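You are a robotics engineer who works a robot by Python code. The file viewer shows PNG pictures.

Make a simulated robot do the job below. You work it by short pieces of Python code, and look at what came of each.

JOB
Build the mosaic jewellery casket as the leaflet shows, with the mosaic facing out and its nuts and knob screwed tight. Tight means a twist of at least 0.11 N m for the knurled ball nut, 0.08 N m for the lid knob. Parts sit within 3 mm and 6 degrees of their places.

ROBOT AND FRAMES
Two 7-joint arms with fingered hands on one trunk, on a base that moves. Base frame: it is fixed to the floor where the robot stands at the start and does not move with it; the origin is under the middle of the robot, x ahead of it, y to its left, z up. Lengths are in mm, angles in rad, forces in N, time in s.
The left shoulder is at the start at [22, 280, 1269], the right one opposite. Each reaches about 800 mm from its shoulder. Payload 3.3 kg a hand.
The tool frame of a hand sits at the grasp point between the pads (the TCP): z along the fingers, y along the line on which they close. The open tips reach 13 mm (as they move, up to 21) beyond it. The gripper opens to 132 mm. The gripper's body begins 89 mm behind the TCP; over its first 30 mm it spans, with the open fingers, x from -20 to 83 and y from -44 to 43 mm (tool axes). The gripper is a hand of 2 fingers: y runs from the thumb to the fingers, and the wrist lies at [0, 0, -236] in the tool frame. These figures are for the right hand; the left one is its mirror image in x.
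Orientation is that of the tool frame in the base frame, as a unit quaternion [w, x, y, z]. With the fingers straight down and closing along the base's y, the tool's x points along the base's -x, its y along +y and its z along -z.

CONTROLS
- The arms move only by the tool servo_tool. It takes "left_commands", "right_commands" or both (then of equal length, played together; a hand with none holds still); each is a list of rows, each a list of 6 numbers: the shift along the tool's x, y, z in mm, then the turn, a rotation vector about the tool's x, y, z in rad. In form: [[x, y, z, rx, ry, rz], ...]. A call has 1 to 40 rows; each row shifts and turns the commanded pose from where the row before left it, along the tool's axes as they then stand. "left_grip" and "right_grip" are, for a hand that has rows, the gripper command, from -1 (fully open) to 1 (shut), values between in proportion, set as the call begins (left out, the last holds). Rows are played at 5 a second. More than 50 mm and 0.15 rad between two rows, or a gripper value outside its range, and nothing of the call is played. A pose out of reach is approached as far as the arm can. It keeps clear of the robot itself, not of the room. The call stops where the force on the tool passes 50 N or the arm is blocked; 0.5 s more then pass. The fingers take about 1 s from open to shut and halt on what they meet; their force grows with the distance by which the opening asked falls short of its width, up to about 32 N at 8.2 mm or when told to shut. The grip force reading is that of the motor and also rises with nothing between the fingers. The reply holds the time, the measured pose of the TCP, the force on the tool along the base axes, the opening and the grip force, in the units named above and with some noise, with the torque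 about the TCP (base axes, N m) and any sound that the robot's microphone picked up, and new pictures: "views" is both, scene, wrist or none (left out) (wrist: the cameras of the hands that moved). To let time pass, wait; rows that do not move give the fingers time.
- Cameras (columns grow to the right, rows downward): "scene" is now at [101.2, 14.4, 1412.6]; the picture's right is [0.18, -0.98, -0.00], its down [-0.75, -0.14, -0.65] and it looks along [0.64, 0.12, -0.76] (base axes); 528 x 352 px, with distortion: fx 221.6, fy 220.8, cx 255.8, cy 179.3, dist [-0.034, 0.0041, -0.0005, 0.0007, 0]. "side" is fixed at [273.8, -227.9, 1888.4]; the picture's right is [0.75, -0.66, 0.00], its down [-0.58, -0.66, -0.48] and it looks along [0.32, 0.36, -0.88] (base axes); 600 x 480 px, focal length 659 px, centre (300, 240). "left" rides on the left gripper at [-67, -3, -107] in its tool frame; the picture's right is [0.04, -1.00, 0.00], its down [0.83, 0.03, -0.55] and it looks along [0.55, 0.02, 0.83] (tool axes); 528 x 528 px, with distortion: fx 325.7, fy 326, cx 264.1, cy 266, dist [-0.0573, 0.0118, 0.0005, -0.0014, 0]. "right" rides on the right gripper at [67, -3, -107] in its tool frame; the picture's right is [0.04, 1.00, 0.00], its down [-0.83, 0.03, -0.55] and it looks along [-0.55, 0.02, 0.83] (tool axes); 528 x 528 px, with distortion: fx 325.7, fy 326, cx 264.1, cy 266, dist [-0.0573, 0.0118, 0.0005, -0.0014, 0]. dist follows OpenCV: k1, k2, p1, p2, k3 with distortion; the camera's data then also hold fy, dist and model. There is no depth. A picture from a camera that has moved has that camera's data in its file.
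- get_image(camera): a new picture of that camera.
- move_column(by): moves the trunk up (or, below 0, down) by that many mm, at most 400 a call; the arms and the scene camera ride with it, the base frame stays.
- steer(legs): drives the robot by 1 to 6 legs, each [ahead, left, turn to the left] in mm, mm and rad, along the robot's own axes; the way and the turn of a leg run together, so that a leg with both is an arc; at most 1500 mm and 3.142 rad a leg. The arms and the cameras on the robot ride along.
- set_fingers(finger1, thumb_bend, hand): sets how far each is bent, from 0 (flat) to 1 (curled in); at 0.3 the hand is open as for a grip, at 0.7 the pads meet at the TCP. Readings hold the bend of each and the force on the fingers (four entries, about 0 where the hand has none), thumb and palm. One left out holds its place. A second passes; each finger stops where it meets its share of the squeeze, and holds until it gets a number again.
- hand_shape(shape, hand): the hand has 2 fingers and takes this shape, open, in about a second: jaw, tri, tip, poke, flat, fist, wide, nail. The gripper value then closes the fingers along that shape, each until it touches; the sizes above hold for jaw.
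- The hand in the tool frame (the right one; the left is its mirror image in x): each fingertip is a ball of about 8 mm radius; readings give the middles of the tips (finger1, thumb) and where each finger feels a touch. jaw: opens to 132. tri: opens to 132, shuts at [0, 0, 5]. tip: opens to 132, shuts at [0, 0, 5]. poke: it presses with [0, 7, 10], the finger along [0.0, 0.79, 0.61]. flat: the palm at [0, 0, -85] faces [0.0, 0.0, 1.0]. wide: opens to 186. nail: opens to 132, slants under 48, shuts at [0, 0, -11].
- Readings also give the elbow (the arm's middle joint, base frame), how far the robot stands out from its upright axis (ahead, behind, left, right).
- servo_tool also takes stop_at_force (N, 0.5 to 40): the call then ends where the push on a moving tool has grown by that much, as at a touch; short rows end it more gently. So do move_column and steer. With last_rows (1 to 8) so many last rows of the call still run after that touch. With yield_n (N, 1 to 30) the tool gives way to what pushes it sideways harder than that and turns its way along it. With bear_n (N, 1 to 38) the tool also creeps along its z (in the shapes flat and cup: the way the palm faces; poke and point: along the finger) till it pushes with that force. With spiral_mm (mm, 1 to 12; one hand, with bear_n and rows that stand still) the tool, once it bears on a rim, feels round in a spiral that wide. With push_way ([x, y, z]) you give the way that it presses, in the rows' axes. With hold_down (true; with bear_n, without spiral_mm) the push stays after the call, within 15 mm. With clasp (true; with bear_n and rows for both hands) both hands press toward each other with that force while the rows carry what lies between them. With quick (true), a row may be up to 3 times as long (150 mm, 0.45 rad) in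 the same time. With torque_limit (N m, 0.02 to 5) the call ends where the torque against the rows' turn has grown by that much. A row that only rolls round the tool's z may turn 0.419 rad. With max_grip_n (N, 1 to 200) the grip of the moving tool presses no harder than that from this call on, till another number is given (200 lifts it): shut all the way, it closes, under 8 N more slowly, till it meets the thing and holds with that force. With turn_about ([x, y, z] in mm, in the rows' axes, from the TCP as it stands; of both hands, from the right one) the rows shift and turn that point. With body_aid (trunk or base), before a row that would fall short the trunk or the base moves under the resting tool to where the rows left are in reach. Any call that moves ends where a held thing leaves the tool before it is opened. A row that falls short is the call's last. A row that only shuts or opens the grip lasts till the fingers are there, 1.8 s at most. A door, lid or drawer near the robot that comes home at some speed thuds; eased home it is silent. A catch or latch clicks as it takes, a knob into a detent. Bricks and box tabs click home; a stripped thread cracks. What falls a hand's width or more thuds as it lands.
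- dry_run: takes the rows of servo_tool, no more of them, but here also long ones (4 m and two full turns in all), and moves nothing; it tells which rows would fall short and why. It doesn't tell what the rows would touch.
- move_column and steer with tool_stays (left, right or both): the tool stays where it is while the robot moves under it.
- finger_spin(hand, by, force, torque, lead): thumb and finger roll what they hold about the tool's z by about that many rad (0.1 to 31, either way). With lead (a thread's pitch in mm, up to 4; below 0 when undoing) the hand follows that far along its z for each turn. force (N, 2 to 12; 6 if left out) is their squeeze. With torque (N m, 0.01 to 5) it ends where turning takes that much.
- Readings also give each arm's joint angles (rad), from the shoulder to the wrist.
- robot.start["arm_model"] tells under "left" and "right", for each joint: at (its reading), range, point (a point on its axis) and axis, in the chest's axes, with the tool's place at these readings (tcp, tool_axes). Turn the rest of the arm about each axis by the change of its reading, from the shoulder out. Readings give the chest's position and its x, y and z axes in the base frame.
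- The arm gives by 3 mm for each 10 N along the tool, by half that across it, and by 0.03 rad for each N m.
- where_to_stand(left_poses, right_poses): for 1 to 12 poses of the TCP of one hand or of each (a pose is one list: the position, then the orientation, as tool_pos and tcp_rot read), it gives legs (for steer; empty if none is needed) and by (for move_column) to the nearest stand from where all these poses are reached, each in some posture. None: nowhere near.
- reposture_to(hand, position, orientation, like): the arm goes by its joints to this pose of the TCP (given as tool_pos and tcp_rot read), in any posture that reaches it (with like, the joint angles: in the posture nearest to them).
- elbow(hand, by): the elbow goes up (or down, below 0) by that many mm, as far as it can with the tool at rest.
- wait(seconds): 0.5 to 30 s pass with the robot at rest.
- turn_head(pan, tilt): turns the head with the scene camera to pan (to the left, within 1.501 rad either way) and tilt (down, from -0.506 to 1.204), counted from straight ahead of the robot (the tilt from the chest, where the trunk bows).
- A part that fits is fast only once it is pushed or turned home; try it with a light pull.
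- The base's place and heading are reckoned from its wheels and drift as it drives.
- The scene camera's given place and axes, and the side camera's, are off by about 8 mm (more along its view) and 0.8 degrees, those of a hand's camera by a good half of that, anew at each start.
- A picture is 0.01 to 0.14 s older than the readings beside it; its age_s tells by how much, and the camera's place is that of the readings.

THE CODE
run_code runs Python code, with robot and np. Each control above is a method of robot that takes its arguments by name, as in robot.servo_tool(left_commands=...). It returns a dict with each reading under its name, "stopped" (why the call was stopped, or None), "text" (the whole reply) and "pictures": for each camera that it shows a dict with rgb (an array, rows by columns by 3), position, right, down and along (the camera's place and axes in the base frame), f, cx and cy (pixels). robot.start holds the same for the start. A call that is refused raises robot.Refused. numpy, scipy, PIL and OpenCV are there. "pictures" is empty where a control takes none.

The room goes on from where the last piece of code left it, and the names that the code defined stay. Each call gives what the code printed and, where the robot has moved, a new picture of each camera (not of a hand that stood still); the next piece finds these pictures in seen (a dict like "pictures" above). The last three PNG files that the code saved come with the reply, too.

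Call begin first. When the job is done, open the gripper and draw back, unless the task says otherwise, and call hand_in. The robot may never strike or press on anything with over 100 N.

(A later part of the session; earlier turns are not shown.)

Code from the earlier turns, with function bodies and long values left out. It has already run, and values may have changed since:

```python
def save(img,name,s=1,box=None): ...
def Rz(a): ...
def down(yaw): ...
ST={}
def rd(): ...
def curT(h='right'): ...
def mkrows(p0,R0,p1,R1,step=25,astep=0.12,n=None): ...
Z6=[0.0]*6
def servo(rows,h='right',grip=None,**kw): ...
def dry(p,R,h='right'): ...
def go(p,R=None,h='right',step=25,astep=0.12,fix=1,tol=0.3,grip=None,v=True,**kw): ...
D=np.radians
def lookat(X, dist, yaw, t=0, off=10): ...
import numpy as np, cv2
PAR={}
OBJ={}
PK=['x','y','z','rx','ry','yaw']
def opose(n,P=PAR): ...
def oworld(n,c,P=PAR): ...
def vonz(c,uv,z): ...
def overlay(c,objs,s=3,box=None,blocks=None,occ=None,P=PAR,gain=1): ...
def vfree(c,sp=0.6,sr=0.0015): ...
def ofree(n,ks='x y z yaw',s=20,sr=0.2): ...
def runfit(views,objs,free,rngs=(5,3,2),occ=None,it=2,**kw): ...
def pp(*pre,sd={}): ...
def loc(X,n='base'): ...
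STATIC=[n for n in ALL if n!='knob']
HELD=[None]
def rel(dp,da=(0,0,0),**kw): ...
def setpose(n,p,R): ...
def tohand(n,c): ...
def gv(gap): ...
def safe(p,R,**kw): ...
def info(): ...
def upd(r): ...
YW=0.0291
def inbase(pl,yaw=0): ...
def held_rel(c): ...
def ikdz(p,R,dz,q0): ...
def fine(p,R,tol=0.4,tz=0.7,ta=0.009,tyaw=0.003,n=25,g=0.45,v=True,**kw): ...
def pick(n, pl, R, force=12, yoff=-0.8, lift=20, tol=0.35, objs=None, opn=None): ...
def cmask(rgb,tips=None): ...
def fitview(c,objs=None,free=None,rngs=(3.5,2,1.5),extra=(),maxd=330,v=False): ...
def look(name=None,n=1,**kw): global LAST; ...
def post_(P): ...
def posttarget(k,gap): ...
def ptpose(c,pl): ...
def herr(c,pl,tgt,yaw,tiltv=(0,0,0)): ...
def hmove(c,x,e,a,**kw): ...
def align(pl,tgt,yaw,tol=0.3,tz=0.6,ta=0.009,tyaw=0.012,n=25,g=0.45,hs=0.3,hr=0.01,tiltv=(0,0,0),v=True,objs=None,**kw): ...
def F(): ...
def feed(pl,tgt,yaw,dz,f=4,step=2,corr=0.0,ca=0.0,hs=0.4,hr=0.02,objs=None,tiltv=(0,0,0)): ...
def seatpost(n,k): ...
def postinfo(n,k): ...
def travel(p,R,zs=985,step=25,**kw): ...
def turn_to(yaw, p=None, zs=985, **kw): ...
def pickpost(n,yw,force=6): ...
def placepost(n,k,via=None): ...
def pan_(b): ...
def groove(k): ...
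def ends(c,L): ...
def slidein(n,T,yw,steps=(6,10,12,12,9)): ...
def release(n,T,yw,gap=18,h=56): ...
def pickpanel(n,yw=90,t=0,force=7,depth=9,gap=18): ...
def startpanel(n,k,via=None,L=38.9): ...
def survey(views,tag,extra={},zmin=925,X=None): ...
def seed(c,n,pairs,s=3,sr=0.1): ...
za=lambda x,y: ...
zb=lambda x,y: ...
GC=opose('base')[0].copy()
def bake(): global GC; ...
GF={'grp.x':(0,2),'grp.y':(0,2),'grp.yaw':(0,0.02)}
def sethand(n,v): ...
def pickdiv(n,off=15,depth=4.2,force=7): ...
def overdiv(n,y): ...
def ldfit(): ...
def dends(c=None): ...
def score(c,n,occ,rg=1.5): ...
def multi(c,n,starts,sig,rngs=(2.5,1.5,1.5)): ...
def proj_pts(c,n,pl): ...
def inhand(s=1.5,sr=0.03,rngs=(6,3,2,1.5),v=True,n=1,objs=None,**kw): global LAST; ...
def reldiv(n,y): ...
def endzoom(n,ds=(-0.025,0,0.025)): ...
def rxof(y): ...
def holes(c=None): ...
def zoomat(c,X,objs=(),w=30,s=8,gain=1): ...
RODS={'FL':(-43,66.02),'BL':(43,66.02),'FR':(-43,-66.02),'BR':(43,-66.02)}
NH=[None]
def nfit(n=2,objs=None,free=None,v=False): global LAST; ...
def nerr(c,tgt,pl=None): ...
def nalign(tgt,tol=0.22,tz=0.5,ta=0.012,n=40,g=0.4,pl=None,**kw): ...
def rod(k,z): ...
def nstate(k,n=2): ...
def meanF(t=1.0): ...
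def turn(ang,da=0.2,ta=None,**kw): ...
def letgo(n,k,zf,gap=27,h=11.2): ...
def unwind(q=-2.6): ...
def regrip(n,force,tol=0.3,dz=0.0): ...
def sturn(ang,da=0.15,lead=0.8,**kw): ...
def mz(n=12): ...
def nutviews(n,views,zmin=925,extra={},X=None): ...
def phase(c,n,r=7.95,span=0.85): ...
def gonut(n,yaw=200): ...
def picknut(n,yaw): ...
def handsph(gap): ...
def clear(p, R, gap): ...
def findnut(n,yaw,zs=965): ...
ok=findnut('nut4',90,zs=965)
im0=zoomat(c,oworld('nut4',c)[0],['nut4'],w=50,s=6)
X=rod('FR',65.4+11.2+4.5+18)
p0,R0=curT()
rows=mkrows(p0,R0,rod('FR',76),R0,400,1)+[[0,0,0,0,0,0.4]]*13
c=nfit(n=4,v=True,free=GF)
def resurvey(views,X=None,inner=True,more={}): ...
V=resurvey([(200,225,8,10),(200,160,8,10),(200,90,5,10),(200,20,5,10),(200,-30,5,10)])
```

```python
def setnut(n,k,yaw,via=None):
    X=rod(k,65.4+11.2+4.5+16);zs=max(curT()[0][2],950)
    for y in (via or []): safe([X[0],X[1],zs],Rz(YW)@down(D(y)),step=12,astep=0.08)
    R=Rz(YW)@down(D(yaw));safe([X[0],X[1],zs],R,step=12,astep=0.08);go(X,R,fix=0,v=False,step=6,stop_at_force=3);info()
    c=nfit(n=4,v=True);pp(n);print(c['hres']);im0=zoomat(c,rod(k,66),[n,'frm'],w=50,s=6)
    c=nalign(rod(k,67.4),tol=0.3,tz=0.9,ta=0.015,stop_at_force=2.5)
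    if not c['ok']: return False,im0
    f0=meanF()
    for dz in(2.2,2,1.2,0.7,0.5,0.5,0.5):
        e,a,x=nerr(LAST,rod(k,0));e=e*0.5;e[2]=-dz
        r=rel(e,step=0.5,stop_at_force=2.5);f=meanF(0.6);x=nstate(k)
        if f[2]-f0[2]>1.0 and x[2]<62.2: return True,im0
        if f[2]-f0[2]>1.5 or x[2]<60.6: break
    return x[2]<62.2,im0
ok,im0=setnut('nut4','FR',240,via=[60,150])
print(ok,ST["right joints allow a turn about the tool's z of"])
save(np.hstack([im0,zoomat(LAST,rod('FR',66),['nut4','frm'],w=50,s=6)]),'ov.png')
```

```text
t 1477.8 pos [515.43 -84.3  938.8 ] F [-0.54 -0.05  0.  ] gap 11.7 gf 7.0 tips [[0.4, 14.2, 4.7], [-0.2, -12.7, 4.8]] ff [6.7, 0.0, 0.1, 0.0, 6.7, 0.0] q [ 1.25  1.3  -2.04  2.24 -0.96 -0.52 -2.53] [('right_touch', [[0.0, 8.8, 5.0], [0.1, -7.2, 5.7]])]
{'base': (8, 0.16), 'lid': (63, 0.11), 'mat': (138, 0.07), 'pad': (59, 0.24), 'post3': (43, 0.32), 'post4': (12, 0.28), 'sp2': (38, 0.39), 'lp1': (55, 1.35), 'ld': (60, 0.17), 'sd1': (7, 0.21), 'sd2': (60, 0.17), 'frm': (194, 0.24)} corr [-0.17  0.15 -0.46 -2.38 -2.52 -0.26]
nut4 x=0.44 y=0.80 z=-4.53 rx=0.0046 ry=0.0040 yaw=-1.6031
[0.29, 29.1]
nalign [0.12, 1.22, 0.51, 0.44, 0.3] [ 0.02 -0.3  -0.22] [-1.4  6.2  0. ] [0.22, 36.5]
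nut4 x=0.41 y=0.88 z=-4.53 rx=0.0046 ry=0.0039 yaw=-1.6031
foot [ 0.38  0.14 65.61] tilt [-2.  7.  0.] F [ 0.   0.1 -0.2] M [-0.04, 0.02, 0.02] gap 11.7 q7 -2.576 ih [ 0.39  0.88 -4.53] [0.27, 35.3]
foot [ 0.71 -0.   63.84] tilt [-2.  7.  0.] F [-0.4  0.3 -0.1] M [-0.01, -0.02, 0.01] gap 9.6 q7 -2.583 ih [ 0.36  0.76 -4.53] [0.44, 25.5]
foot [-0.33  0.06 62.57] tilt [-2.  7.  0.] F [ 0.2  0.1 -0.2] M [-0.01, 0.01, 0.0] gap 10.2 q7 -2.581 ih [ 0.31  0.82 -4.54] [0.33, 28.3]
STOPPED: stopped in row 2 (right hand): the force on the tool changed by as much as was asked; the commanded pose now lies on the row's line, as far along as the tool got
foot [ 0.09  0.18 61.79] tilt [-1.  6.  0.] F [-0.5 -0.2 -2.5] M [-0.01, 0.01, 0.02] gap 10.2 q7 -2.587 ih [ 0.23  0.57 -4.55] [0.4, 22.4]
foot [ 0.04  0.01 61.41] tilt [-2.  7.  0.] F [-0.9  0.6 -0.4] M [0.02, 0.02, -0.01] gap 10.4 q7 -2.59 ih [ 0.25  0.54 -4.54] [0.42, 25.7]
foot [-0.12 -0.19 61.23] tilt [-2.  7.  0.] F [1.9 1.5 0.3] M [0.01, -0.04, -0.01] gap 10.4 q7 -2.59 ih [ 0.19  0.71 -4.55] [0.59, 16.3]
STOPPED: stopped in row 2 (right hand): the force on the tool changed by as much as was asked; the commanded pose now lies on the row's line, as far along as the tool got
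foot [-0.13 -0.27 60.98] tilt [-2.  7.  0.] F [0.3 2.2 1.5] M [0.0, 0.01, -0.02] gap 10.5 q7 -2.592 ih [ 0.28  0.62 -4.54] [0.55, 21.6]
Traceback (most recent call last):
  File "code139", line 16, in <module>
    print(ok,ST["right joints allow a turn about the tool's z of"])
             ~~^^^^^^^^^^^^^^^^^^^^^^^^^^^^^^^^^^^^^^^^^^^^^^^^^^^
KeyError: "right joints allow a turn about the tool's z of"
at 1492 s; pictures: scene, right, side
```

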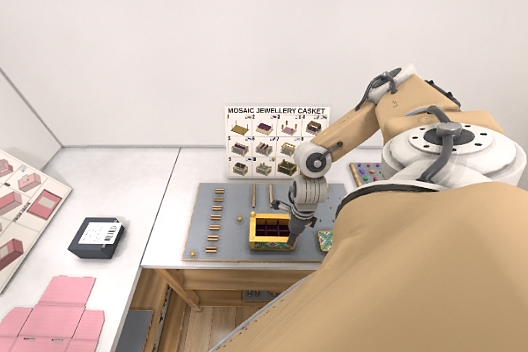

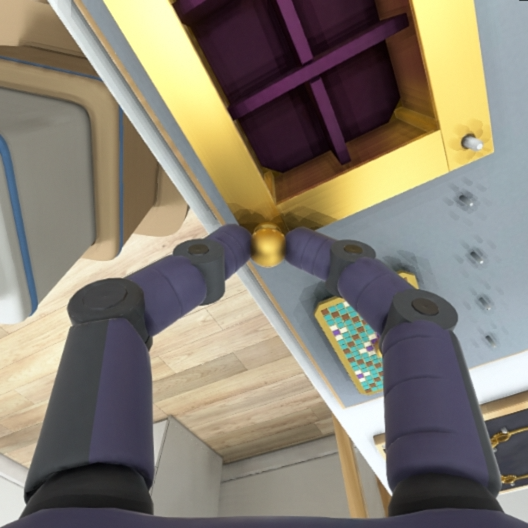

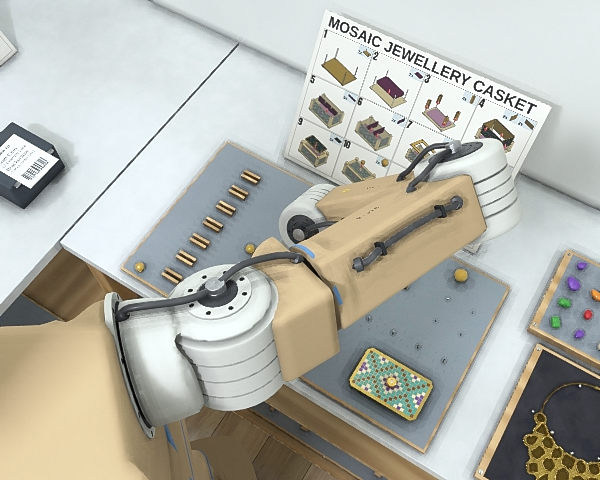

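```python
def stroke1(n,k):
    tot=0
    for i in range(3):
        q0=ST['right_joint angles'][6];ang=min(1.75,2.65-q0)
        r=turn(ang,bear_n=2,torque_limit=0.08);tot+=ST['right_joint angles'][6]-q0;f=meanF(0.6);x=nstate(k)
        if r['stopped']: break
    return tot
def regrip(n,force,tol=0.3,dz=0.0):
    p0,R0=curT();yaw=np.arctan2(-R0[1,0],-R0[0,0]);R=down(yaw)
    c=look(n=2,rngs=(5,4,3,2,1.5),free={'grp.x':(0,0.5),'grp.y':(0,0.5),'grp.yaw':(0,0.004)});bake()
    pT=opose(n)[0]+[0,0,dz]-R@[0,0.1,5]
    c=fine(pT,R,tol=tol,tz=0.6,tyaw=0.05,ta=0.012,n=30,rngs=(5,4,3,2,1.5))
    c=look(n=3,rngs=(3,2,1.5));c=fitview(c,rngs=(2,1.5),free=ofree(n,'z',s=0.5));print(n,'centre',loc(opose(n)[0]).round(2),'phase',phase(c,n))
    tohand(n,c);NH[0]=[PAR[n+'.'+k] for k in PK]
    servo([Z6]*3,grip=1,max_grip_n=force);nfit()
def nextstroke(n,k,turned,force):
    letgo(n,k,max(59.2,61.1-turned*0.7/6.283));rel([0,0,2],step=2);unwind(-2.65);regrip(n,force)
tot=stroke1('nut4','FR');print(tot)
for s in range(2):
    nextstroke('nut4','FR',tot,12)
    for i in range(2):
        q0=ST['right_joint angles'][6];r,m=sturn(min(2.6,2.65-q0),da=0.15,lead=0.7,torque_limit=0.08);tot+=ST['right_joint angles'][6]-q0;nstate('FR')
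        if r['stopped'] or m>0.05: break
    print('total',tot)
    if r['stopped'] or m>0.05: break
save(zoomat(LAST,rod('FR',66),['nut4','frm'],w=50,s=6),'ov.png')
```

```text
turned 1.75 ['stops so far: 1, the hardest at 61 N']
foot [-0.43 -0.24 60.85] tilt [ 3.  1. -0.] F [1.5 2.5 1.1] M [0.02, 0.0, 0.02] gap 10.6 q7 -0.846 ih [ 0.49  0.39 -4.52] [0.33, 26.4]
turned 1.74 ['stops so far: 1, the hardest at 61 N']
foot [-0.07 -0.07 60.51] tilt [-1. -3.  0.] F [2.5 2.4 1.4] M [0.01, 0.01, -0.01] gap 10.7 q7 0.895 ih [ 0.77  0.47 -4.5 ] [0.4, 26.6]
turned 1.75 ['stops so far: 1, the hardest at 61 N']
foot [ 0.3  -0.1  60.14] tilt [-6.  5.  0.] F [-0.2 -0.8  1.4] M [-0.01, -0.03, 0.01] gap 10.9 q7 2.639 ih [ 0.55  0.71 -4.52] [0.25, 29.8]
5.234
grp 0.036405145621292156 0.10270117367102206 0.0004874806604602104
fine [1.15, 0.9, 0.7, 0.7, 0.45, 0.37, 0.9, 0.71, 0.37, 0.52, 0.64, 0.64, 0.64, 0.57, 0.74, 0.73, 0.88, 0.47, 0.44, 0.32, 0.81, 0.35, 0.76, 0.78, 0.53, 0.33, 0.28] [-0.26  0.1  -0.16] [0.9 2.5 4.5]
nut4 centre [-43.   -66.02  71.89] phase (0.31, 21.5)
turned 2.593 q7 -0.056 Mz 0.008 F [1.8 2.1 0.7] gap 12.9 ['stops so far: 1, the hardest at 61 N']
foot [ 0.11 -0.04 59.85] tilt [-2.  4.  0.] F [1.8 2.1 1. ] M [-0.02, 0.04, 0.02] gap 12.9 q7 -0.056 ih [ 0.25 -0.14 -4.99] [0.34, 26.3]
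turned 2.615 q7 2.559 Mz -0.002 F [-0.1 -2.   0.7] gap 12.5 ['stops so far: 1, the hardest at 61 N']
foot [ 0.2  -0.08 59.5 ] tilt [ 6. -5.  0.] F [-0.1 -1.1  1. ] M [0.0, 0.04, 0.0] gap 12.5 q7 2.559 ih [ 0.21  0.05 -4.99] [0.33, 26.1]
total 10.442
grp -0.24845964075074572 0.08225658716492022 -0.000830103564319776
fine [0.86, 0.39, 0.34, 0.46, 0.42, 0.49, 0.1] [ 0.1  -0.02  0.33] [3.2 2.2 4.4]
nut4 centre [-43.   -66.02  71.21] phase (0.38, 20.9)
turned 2.585 q7 -0.066 Mz 0.009 F [-0.7 -1.2  0.4] gap 12.3 ['stops so far: 1, the hardest at 61 N']
foot [ 0.09 -0.13 59.62] tilt [ 1.  9. -0.] F [-1.4 -1.2 -0. ] M [0.01, 0.03, 0.02] gap 12.3 q7 -0.066 ih [-0.22  0.65 -4.61] [0.27, 32.5]
turned 2.591 q7 2.525 Mz 0.008 F [ 1.5 -0.4 -3.1] gap 12.4 ['stops so far: 1, the hardest at 61 N']
foot [-0.08  0.08 60.1 ] tilt [-4. -6.  0.] F [ 1.3 -0.3 -3. ] M [0.02, 0.02, -0.02] gap 12.4 q7 2.525 ih [-0.26  0.41 -4.62] [0.3, 29.1]
total 15.618
at 1568 s; pictures: scene, right, side, ov.png
```

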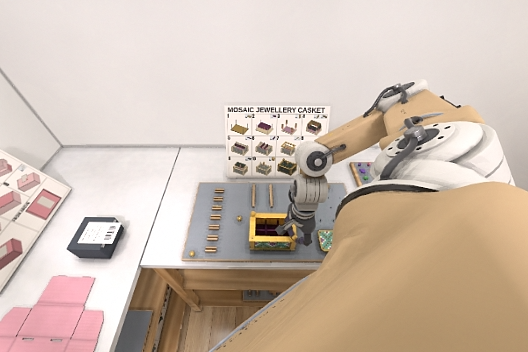

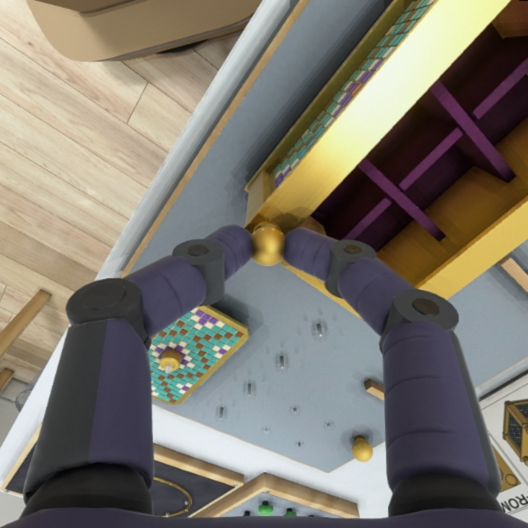

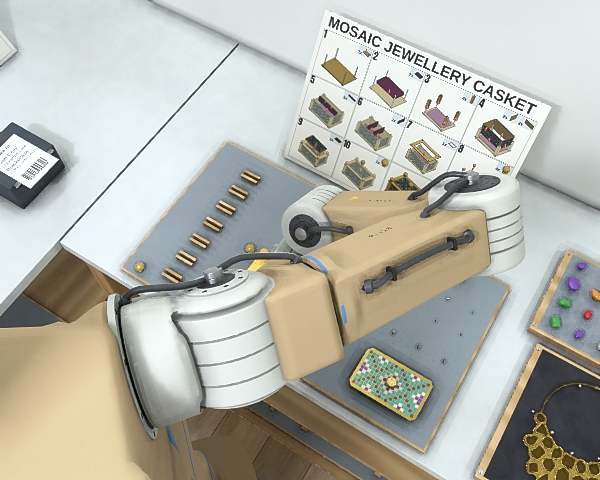

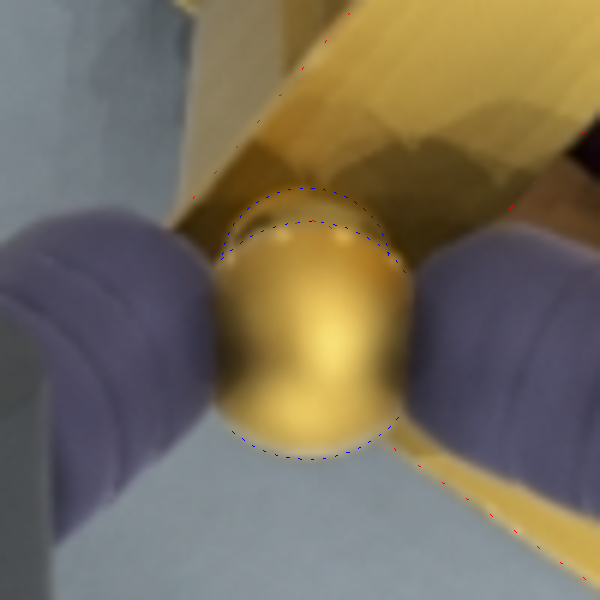

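```python
def sturn(ang,da=0.15,lead=0.7,nm=12,**kw):
    n=int(np.ceil(abs(ang)/da));h=HELD[0];q0=ST['right_joint angles'][6]
    r=servo([[0,0,lead*ang/n/6.283,0,0,ang/n]]*n,turn_about=[float(-PAR[h+'.x']),float(PAR[h+'.y']),0.],**kw)
    ex=[l for l in r['text'].split('\n') if not l.startswith(('left_','right_','t:','trunk','robot x','stands','chest','head','right joints','stop'))]
    m,f=mz(nm);print('turned',round(ST['right_joint angles'][6]-q0,3),'q7',ST['right_joint angles'][6],'Mz',round(m,3),'F',f.round(1),'gap',ST['right_finger_gap'],ex,end=' ');return r,m
def tighten(n,k,tot,goal=0.14,strokes=3):
    for s in range(strokes):
        nextstroke(n,k,tot,200);m=0;first=True
        while ST['right_joint angles'][6]<2.5:
            q0=ST['right_joint angles'][6]
            ang=0.2 if first and s>0 else (0.8 if m<0.04 else (0.4 if m<0.1 else 0.2));first=False
            r,m=sturn(min(ang,2.7-q0),da=0.08 if m<0.04 else 0.05,lead=0.7 if m<0.04 else 0,nm=10 if m<0.08 else 16,torque_limit=0.16);tot+=ST['right_joint angles'][6]-q0
            nfit(n=2);print('phase',phase(LAST,n),'tot',round(tot,2))
            if m>goal or r['stopped']: return tot,m
    return tot,m
tot,m=tighten('nut4','FR',tot);print(tot,m,mz(16))
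save(zoomat(LAST,rod('FR',66),['nut4','frm'],w=50,s=6),'ov.png')
```

```text
grp 0.08635834722936336 0.06299405548478013 0.00012518993833491552
fine [0.3, 0.89, 0.63, 0.62, 0.61, 0.63, 0.69, 0.28] [ 0.23  0.16 -0.05] [-2.3  0.6  3.6]
nut4 centre [-43.   -66.02  70.74] phase (0.445, 22.1)
turned 0.811 q7 -1.838 Mz 0.024 F [-1.5  1.6 -0.2] gap 11.7 [] phase (0.1, 19.8) tot 16.43
turned 0.798 q7 -1.04 Mz 0.007 F [-1.1 -0.6 -0.2] gap 11.7 [] phase (0.303, 19.6) tot 17.23
turned 0.797 q7 -0.243 Mz 0.014 F [-0.6 -1.8  0. ] gap 11.8 [] phase (0.066, 17.2) tot 18.02
turned 0.795 q7 0.552 Mz 0.035 F [ 2.2 -0.6  0. ] gap 11.8 [] phase (0.323, 18.1) tot 18.82
turned 0.785 q7 1.337 Mz 0.062 F [-2.  1.  0.] gap 11.9 [] phase (0.063, 17.8) tot 19.6
turned 0.41 q7 1.747 Mz 0.094 F [-1.4 -1.1  0. ] gap 11.8 [] phase (0.208, 18.2) tot 20.01
turned 0.403 q7 2.15 Mz 0.116 F [-0.6 -1.9  0. ] gap 11.9 [] phase (0.346, 20.0) tot 20.42
turned 0.194 q7 2.344 Mz 0.125 F [-1.2  1.3  0.2] gap 11.9 [] phase (0.149, 19.6) tot 20.61
turned 0.188 q7 2.532 Mz 0.147 F [-1.4  2.   0.1] gap 11.9 [] phase (0.487, 22.2) tot 20.8
20.799000000000003 0.1475 (0.14, array([-1.29,  1.71,  0.14]))
at 1660 s; pictures: scene, side, ov.png
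```

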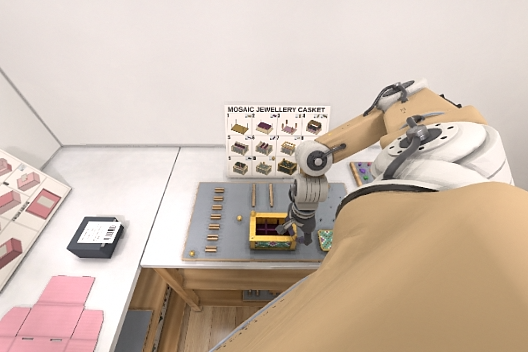

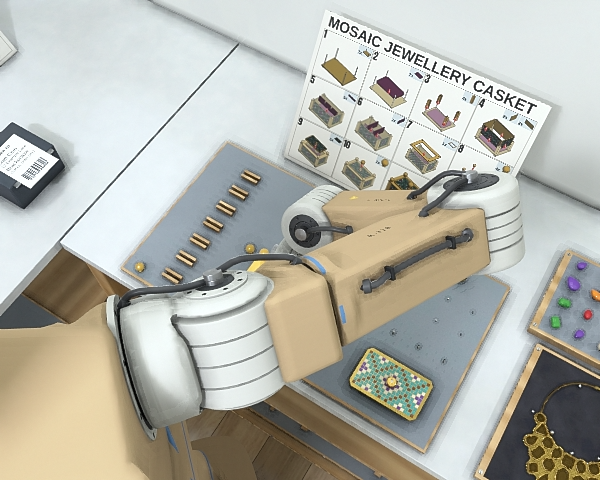

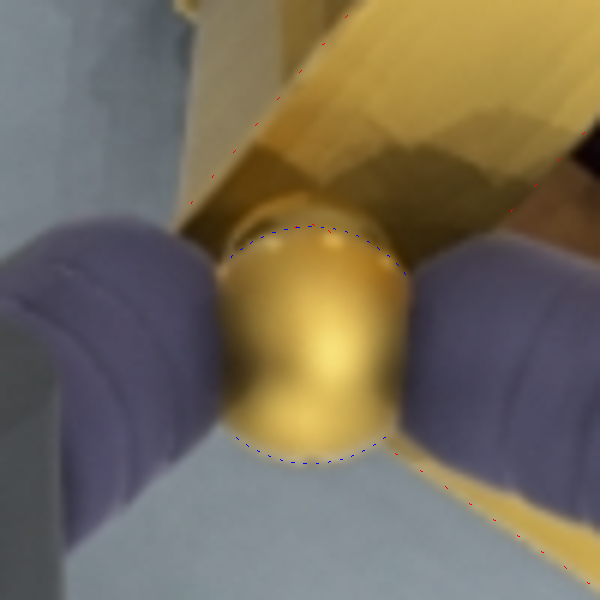

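```python
r,m=sturn(0.12,da=0.04,lead=0,nm=20,torque_limit=0.16);nfit();print(phase(LAST,'nut4'))
PH={'nut2':0.298-PAR['base.yaw']}
def finish(n,k):
    letgo(n,k,59.2);print('zero',mz(10));rel([0,0,32],step=6)
    c=look(n=3,rngs=(5,4,3,2,1.5),free={'grp.x':(0,0.5),'grp.y':(0,0.5),'grp.yaw':(0,0.004)});bake();PH[n]=phase(c,n)[0]-PAR['base.yaw'];print(PH)
finish('nut4','FR')
p0,R0=curT();safe([p0[0],p0[1],970],R0,step=12)
safe([560,0,970],Rz(YW)@down(D(60)),step=15,astep=0.1)
r=robot.move_column(by=-45);upd(r);print(ST['chest position'],curT()[0])
p0,R0=curT();safe([p0[0],p0[1],970],R0,step=12)
```

```text
turned 0.135 q7 2.667 Mz 0.145 F [-0.8 -1.5  0.2] gap 11.9 [] (0.363, 23.5)
zero (-0.002000000000000001, array([-0.04, -0.06,  0.22]))
grp 0.3815692885004049 0.5372943712657727 0.004622168400528008
{'nut2': 0.28481457729843646, 'nut4': 0.3851924088979085}
[89.3, 47.7, 1342.9] [559.73  -2.12 926.1 ]
at 1687 s; pictures: scene, right, left, side
```

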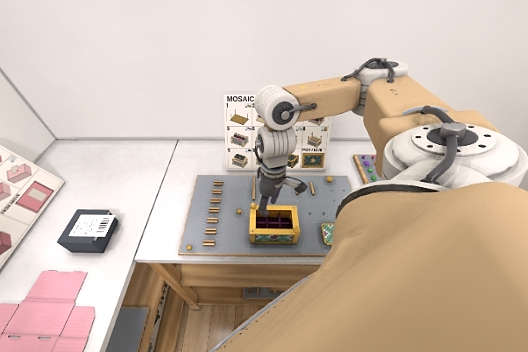

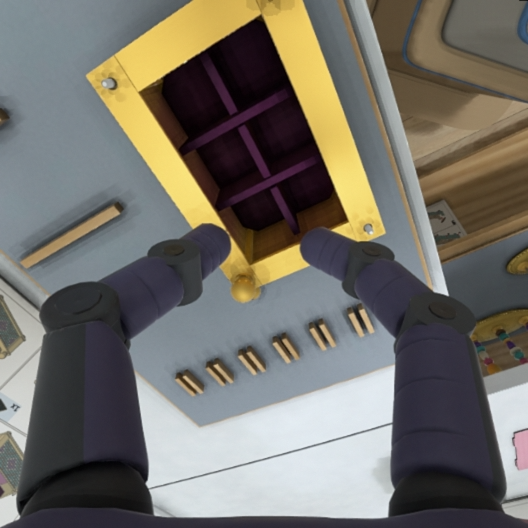

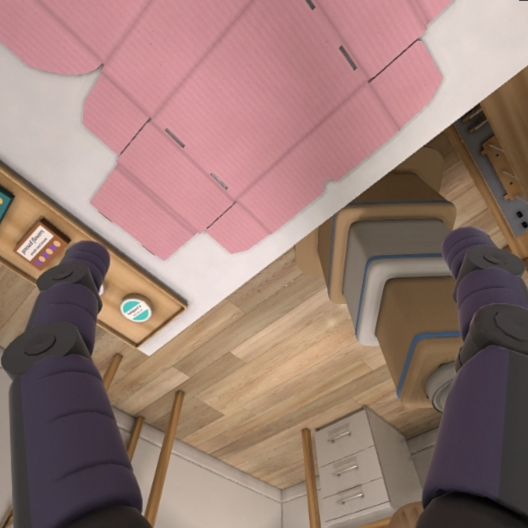

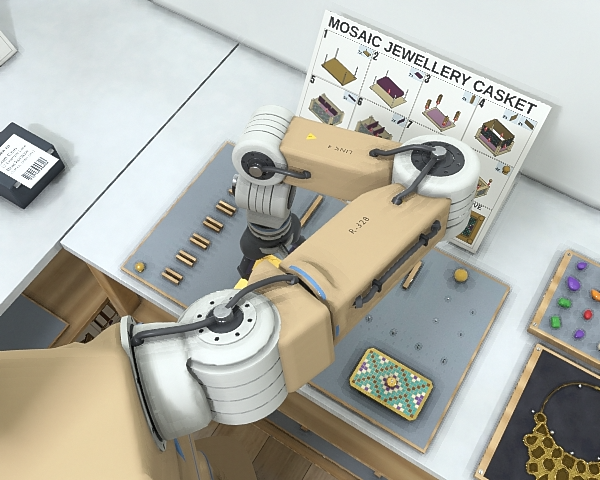

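```python
safe([600,60,970],Rz(YW)@down(D(160)),step=15,astep=0.1)
ok=findnut('nut3',255,zs=970);print(ok);info()
if ok:
    c=picknut('nut3',255);im=zoomat(c,oworld('nut3',c)[0],['nut3'],w=50,s=6)
    p0,R0=curT();go([p0[0],p0[1],955],R0,fix=0,v=False,step=10,stop_at_force=5)
    assert curT()[0][2]>950
    X=rod('BR',0);safe([X[0],X[1],955],Rz(YW)@down(D(245)),step=12,astep=0.08)
    c=nfit(n=4,v=True,free={'grp.x':(0,0.5),'grp.y':(0,0.5),'grp.yaw':(0,0.004)});bake();info()
    ok,im0=setnut('nut3','BR',245);print(ok)
    save(np.hstack([im,im0,zoomat(LAST,rod('BR',66),['nut3','frm'],w=50,s=6)]),'ov.png')
```

```text
nut3 [-0.65  1.04  0.  ] (56.98303567237645, 0.14618455958407406)
nut3 [-0.08 -0.07  0.  ] (41.533908225616784, 0.3919428617018412)
True
t 1698.6 pos [620.7  101.86 867.1 ] F [ 0.08 -0.44  0.1 ] gap 26.7 gf 0.1 tips [[-0.1, 22.0, 5.8], [0.2, -21.8, 4.4]] ff [0.0, 0.0, 0.1, 0.1, 0.0, 0.0] q [ 1.48  0.68 -2.17  1.44 -0.9   0.01 -2.81] []
fine [2.62, 1.88, 0.9, 0.73, 0.6, 0.57, 0.4, 1.43, 0.95, 1.4, 0.44, 0.37, 0.69, 0.46, 0.36, 0.38, 0.99, 1.0, 0.68, 0.73, 0.59, 0.61, 1.18, 0.52, 0.5, 0.44, 0.4, 1.34, 0.92, 0.21] [ 0.2   0.06 -0.11] [ 3.4 -2.7 -0.1]
nut3 x=-0.29 y=0.04 z=-5.10 rx=0.0021 ry=0.0041 yaw=1.8032
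t 1715.4 pos [620.72  99.04 858.7 ] F [-0.68  0.51 -0.4 ] gap 12.1 gf 7.3 tips [[-0.7, 14.4, 5.5], [0.2, -13.6, 4.6]] ff [5.8, 0.1, 0.1, 0.1, 6.0, 0.0] q [ 1.45  0.67 -2.17  1.41 -0.89  0.01 -2.82] [('right_touch', [[1.0, 8.6, 5.0], [0.0, -7.2, 4.4]])]
nut3 x=-0.27 y=0.09 z=-5.09 rx=0.0021 ry=0.0048 yaw=1.8032
[0.34, 20.5]
{'base': (45, 0.25), 'lid': (95, 0.12), 'mat': (29, 0.06), 'pad': (58, 0.1), 'post1': (35, 0.4), 'post3': (49, 0.49), 'post4': (75, 0.2), 'sp2': (35, 0.3), 'lp1': (4, 1.25), 'ld': (86, 0.16), 'sd1': (65, 0.16), 'sd2': (67, 0.14), 'frm': (202, 0.3), 'nut4': (65, 0.21)} corr [ 0.15  0.55 -0.09 -0.58  0.    1.09]
grp 0.4388059835540432 -0.5788345191686134 0.00037960977061444995
t 1723.3 pos [601.46 -82.22 955.6 ] F [-0.15  0.56 -0.3 ] gap 11.5 gf 7.4 tips [[-0.7, 14.4, 5.5], [0.3, -12.5, 4.0]] ff [6.5, 0.1, 0.1, 0.0, 6.6, 0.0] q [ 1.82  1.44 -2.21  2.12 -1.21 -0.17 -2.77] [('right_touch', [[1.2, 8.9, 5.0], [-1.1, -7.0, 5.7]])]
t 1724.8 pos [603.02 -82.57 938.1 ] F [0.57 0.88 0.3 ] gap 11.5 gf 7.2 tips [[-0.7, 14.4, 5.5], [0.3, -12.5, 4.0]] ff [6.5, 0.0, 0.1, 0.0, 6.6, 0.1] q [ 1.76  1.41 -2.23  2.09 -1.14 -0.2  -2.79] [('right_touch', [[1.0, 8.8, 5.0], [-0.1, -7.1, 5.4]])]
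{'base': (46, 0.21), 'lid': (134, 0.21), 'mat': (52, 0.19), 'pad': (57, 0.2), 'post1': (16, 0.53), 'post3': (42, 0.57), 'post4': (84, 0.17), 'sp2': (18, 0.32), 'lp1': (4, 0.66), 'ld': (84, 0.19), 'sd1': (67, 0.14), 'sd2': (67, 0.14), 'frm': (173, 0.3), 'nut4': (44, 0.27)} corr [ 0.3   0.13  0.49 -2.19 -0.3   1.31]
nut3 x=-0.34 y=0.32 z=-5.10 rx=0.0020 ry=0.0051 yaw=1.8032
[0.33, 29.3]
nalign [1.49, 1.34, 0.42, 0.65, 0.22, 0.34, 0.26] [-0.25 -0.08 -0.24] [-2.   4.9  0. ] [0.35, 28.8]
nut3 x=-0.39 y=0.27 z=-5.10 rx=0.0020 ry=0.0057 yaw=1.8032
foot [-0.16  0.07 65.74] tilt [-2.  5.  0.] F [-0.2 -0.3 -0.6] M [0.0, -0.01, 0.01] gap 11.5 q7 -2.803 ih [-0.41  0.28 -5.1 ] [0.35, 26.2]
foot [-0.5  -0.49 63.65] tilt [-2.  5.  0.] F [ 0.3  0.2 -0.3] M [0.02, -0.01, -0.01] gap 11.5 q7 -2.806 ih [-0.4  0.3 -5.1] [0.35, 27.4]
foot [ 0.65 -0.27 62.99] tilt [-1.  5.  0.] F [-0.8 -0.1 -0.4] M [0.01, 0.03, 0.0] gap 11.5 q7 -2.812 ih [-0.37  0.27 -5.1 ] [0.29, 33.3]
foot [ 0.07  0.03 62.27] tilt [-1.  5.  0.] F [ 0.1 -0.2  0.1] M [0.02, 0.0, 0.02] gap 11.5 q7 -2.808 ih [-0.39  0.3  -5.1 ] [0.32, 27.9]
foot [-0.43  0.11 61.49] tilt [-1.  5.  0.] F [ 0.5 -0.  -0.1] M [0.0, 0.01, 0.0] gap 11.5 q7 -2.806 ih [-0.36  0.31 -5.1 ] [0.35, 27.5]
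foot [-0.13  0.18 61.76] tilt [-1.  5.  0.] F [-0.2 -0.7 -0.2] M [-0.02, 0.0, -0.02] gap 11.5 q7 -2.808 ih [-0.32  0.3  -5.09] [0.32, 29.1]
foot [-0.09 -0.08 60.8 ] tilt [-0.  5.  0.] F [-1.4 -1.6 -1. ] M [-0.02, -0.03, 0.02] gap 11.5 q7 -2.81 ih [-0.26  0.26 -5.09] [0.3, 28.9]
True
at 1739 s; pictures: scene, right, side, ov.png
```

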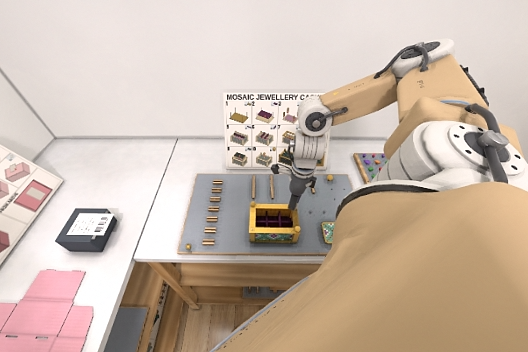

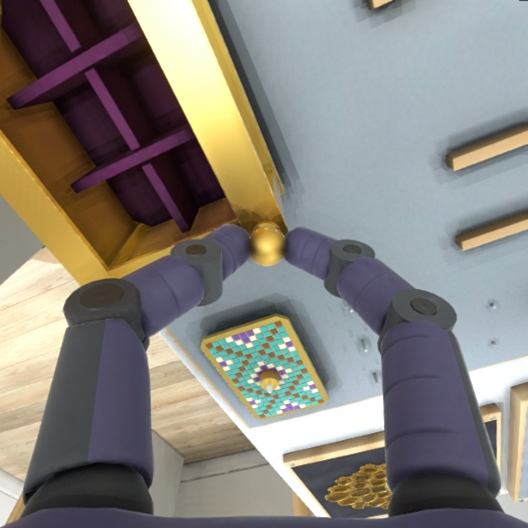

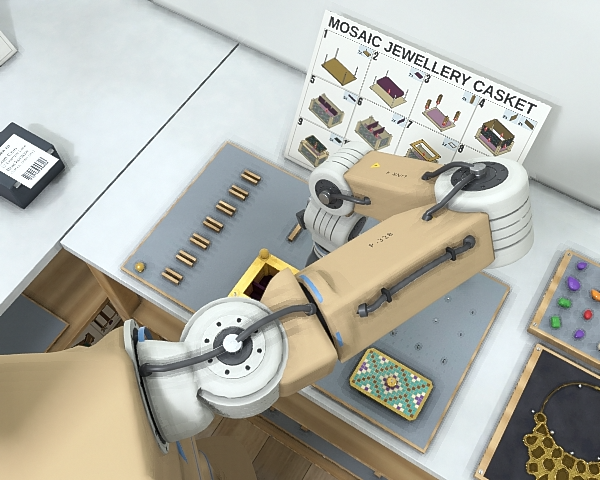

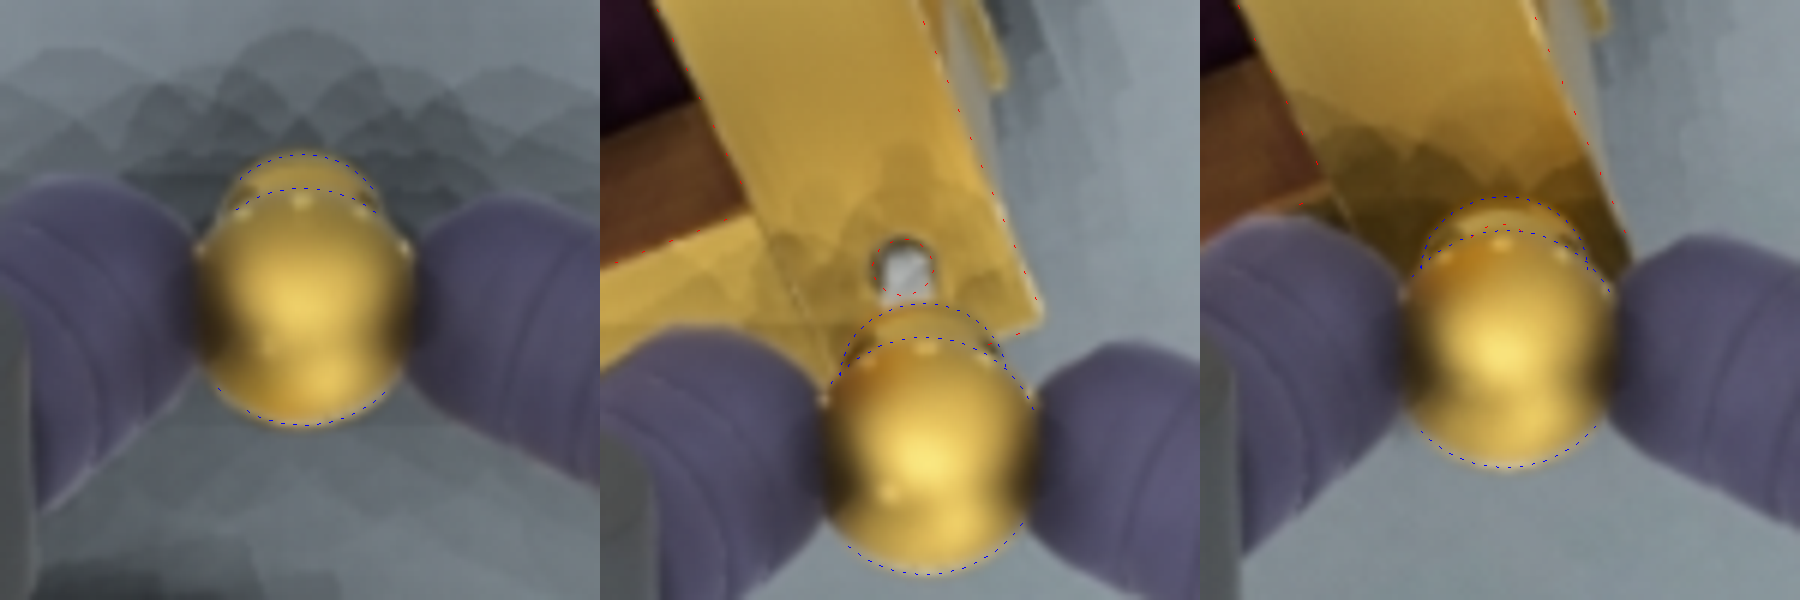

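```python
def rundown(n,k):
    tot=stroke1(n,k);print(tot)
    for s in range(2):
        nextstroke(n,k,tot,12)
        for i in range(2):
            q0=ST['right_joint angles'][6];r,m=sturn(min(2.6,2.65-q0),da=0.15,lead=0.7,nm=8,torque_limit=0.08);tot+=ST['right_joint angles'][6]-q0;nstate(k)
            if r['stopped'] or m>0.05: return tot
        print('total',tot)
    return tot
tot=rundown('nut3','BR')
tot,m=tighten('nut3','BR',tot,goal=0.14,strokes=2);print(tot,m,mz(16))
save(zoomat(LAST,rod('BR',66),['nut3','frm'],w=50,s=6),'ov.png')
```

```text
turned 1.74 ['stops so far: 1, the hardest at 61 N']
foot [-0.25  0.15 59.87] tilt [ 3.  7. -0.] F [0.5 1.2 1.8] M [0.01, 0.04, 0.0] gap 12.1 q7 -1.075 ih [-0.08  0.09 -5.07] [0.44, 22.4]
turned 1.75 ['stops so far: 1, the hardest at 61 N']
foot [ 0.31  0.22 59.22] tilt [ 4. -6.  0.] F [ 2.6 -0.3  3. ] M [0.04, -0.03, 0.01] gap 11.2 q7 0.674 ih [ 0.02 -0.25 -5.06] [0.61, 16.1]
turned 1.74 ['stops so far: 1, the hardest at 61 N']
foot [ 0.37 -0.24 59.3 ] tilt [-3. -3.  0.] F [-0.9 -1.3  1.9] M [-0.01, 0.01, 0.04] gap 11.0 q7 2.407 ih [ 0.05 -0.12 -5.06] [0.43, 24.4]
5.220000000000001
grp 0.4071442128603826 -0.2694666957171269 -0.0007270100115234426
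fine [0.64, 0.77, 0.71, 0.38, 0.8, 0.74, 0.74, 0.27] [ 0.27  0.05 -0.09] [ 1.1 -1.6 -0.2]
nut3 centre [ 43.   -66.02  71.97] phase (0.301, 19.8)
turned 2.596 q7 -0.059 Mz 0.015 F [1.8 0.9 0. ] gap 10.6 [] foot [ 0.03 -0.03 59.95] tilt [-0. -5.  0.] F [ 1.6  0.  -0.3] M [-0.02, 0.01, 0.03] gap 10.6 q7 -0.059 ih [-0.17 -0.31 -4.87] [0.28, 29.3]
turned 2.595 q7 2.536 Mz 0.014 F [-1.4 -1.4 -0.2] gap 10.6 [] foot [ 0.23  0.13 59.96] tilt [-3.  0.  0.] F [-2.1 -0.9 -0. ] M [0.03, -0.01, -0.01] gap 10.6 q7 2.536 ih [-0.24 -0.28 -4.88] [0.29, 25.3]
total 10.411000000000001
grp 0.07259734569910313 0.12151734909650862 -7.956850332913572e-05
fine [1.31, 0.94, 0.36, 0.48, 0.43, 0.43, 0.58, 0.67, 0.67, 0.65, 0.65, 0.49, 0.32, 0.49, 0.45, 0.68, 0.2] [-0.19 -0.07 -0.22] [ 1.  -0.1  5.1]
nut3 centre [ 43.   -66.02  71.53] phase (0.304, 21.0)
turned 2.591 q7 -0.058 Mz 0.009 F [ 1.3 -0.2 -0. ] gap 10.9 [] foot [ 0.05 -0.04 59.62] tilt [ 1. -3.  0.] F [ 1.2 -0.3  0. ] M [-0.03, 0.02, 0.0] gap 10.9 q7 -0.058 ih [ 0.02 -0.48 -4.88] [0.27, 29.2]
turned 2.592 q7 2.534 Mz 0.001 F [-1.4 -1.7 -0.1] gap 10.9 [] foot [ 0.58  0.07 59.82] tilt [ 5.  1. -0.] F [-1.9 -1.1 -0.3] M [0.05, 0.01, 0.04] gap 10.9 q7 2.534 ih [ 0.11 -0.33 -4.88] [0.69, 15.9]
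total 15.594000000000001
grp -0.07020908704260949 0.012595029398824644 5.148291047858545e-05
fine [0.75, 0.42, 0.36, 0.41, 0.02] [-0.02 -0.01  0.24] [ 1.2 -2.   4.2]
nut3 centre [ 43.   -66.02  71.04] phase (0.305, 21.2)
turned 0.799 q7 -1.852 Mz 0.021 F [ 0.   2.2 -0.1] gap 8.4 [] phase (0.381, 4.2) tot 16.39
turned 0.791 q7 -1.061 Mz 0.01 F [ 0.6 -0.2 -1.5] gap 7.5 [] phase (0.496, 6.4) tot 17.18
turned 0.799 q7 -0.262 Mz 0.021 F [-1.6 -2.  -0.5] gap 7.9 [] phase (0.215, 8.6) tot 17.98
turned 0.817 q7 0.555 Mz -0.014 F [2.6 5.4 1.9] gap 0.0 [] phase (0.109, 5.2) tot 18.8
STOPPED: stopped in row 10 (right hand): the held thing left the tool; the commanded pose is now the measured one
turned 0.712 q7 1.267 Mz 0.017 F [ 1.8  1.4 -0. ] gap 0.0 [] phase (0.134, 24.1) tot 19.51
19.512 0.017 (0.01125, array([1.51, 1.59, 0.05]))
at 1864 s; pictures: scene, right, side, ov.png
```

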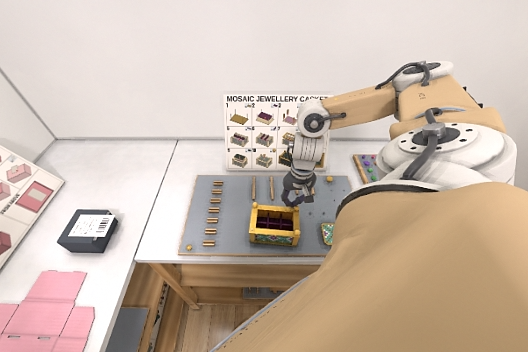

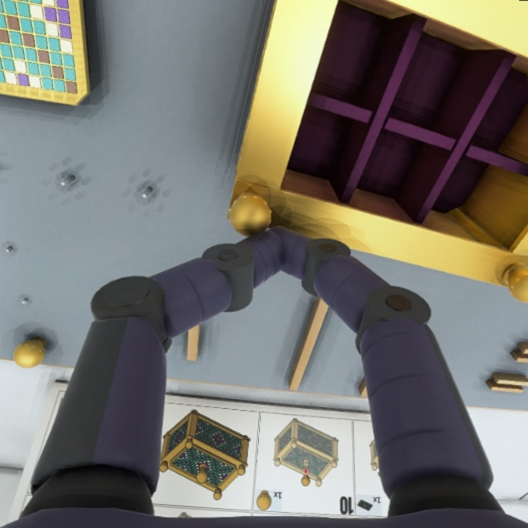

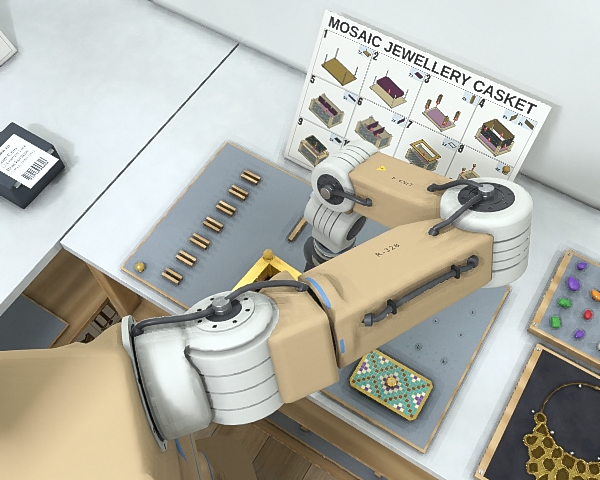

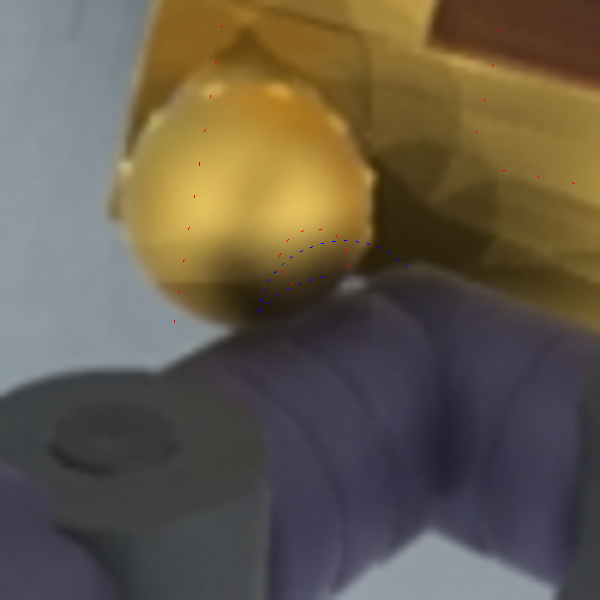

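```python
c=LAST
a=vonz(c,(250,213.5),912.9);b=vonz(c,(521,281),912.9);print(a,b,rod('BR',70.4),rod('BL',70.4))
OBJ['nut3']['hand']=False;HELD[0]=None;setpose('nut3',rod('BR',70.6),np.eye(3));OBJ['nut3']['grp']=True
if 'nut3' not in STATIC: STATIC.append('nut3')
r=rel([0,0,40],step=5,stop_at_force=6);info()
servo([Z6]*3,grip=gv(27),max_grip_n=200)
dyaw=np.arctan2(-(b-a)[0],(b-a)[1])-PAR['base.yaw'];print('dyaw',dyaw)
cen=(a+b)/2-Rz(PAR['base.yaw']+dyaw)@[43,0,0];print(cen,opose('base')[0],GC)
PAR['grp.x'],PAR['grp.y'],PAR['grp.yaw']=cen[0]-PAR['base.x'],cen[1]-PAR['base.y'],dyaw;bake()
c=look(n=3,rngs=(14,10,7,5,3,2,1.5),free={'grp.x':(0,5),'grp.y':(0,5),'grp.yaw':(0,0.05)},v=True);bake();pp('base')
save(overlay(c,STATIC,s=2),'ov.png')
```

```text
[593.71 -88.98 912.9 ] [601.38  36.42 912.9 ] [603.18 -83.44 912.89] [600.88  48.58 912.89]
t 1866.0 pos [606.86 -81.19 958.7 ] F [-0.24 -0.45  0.1 ] gap 0.0 gf 32.4 tips [[-0.1, 5.0, 5.1], [0.1, 0.4, 0.1]] ff [0.0, 0.0, 0.0, 0.0, 0.0, 0.0] q [ 1.09  1.45 -1.41  2.09 -1.32 -0.21  1.33] []
dyaw -0.07851666747330156
[554.63 -23.66 912.9 ] [559.03 -18.18 842.49] [559.03 -18.18 842.49]
grp -4.407927871428001 -5.476411368013796 -0.07851666747330156
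{'base': (34, 1.17), 'lid': (43, 0.07), 'mat': (15, 0.24), 'pad': (83, 0.32), 'post1': (29, 0.3), 'post2': (48, 1.37), 'lp1': (67, 0.71), 'ld': (93, 0.25), 'sd1': (67, 0.13), 'sd2': (68, 0.26), 'frm': (239, 0.19), 'nut2': (84, 0.36), 'nut3': (69, 0.61)} corr [-0.75  1.24 -0.41 -1.4  -0.21 -0.57]
grp 0.9463584020488514 3.6500593546047235 -0.0006263009330150051
base x=555.57 y=-20.01 z=842.49 rx=0.0000 ry=0.0000 yaw=-0.0617
at 1867 s; pictures: scene, right, side, ov.png
```

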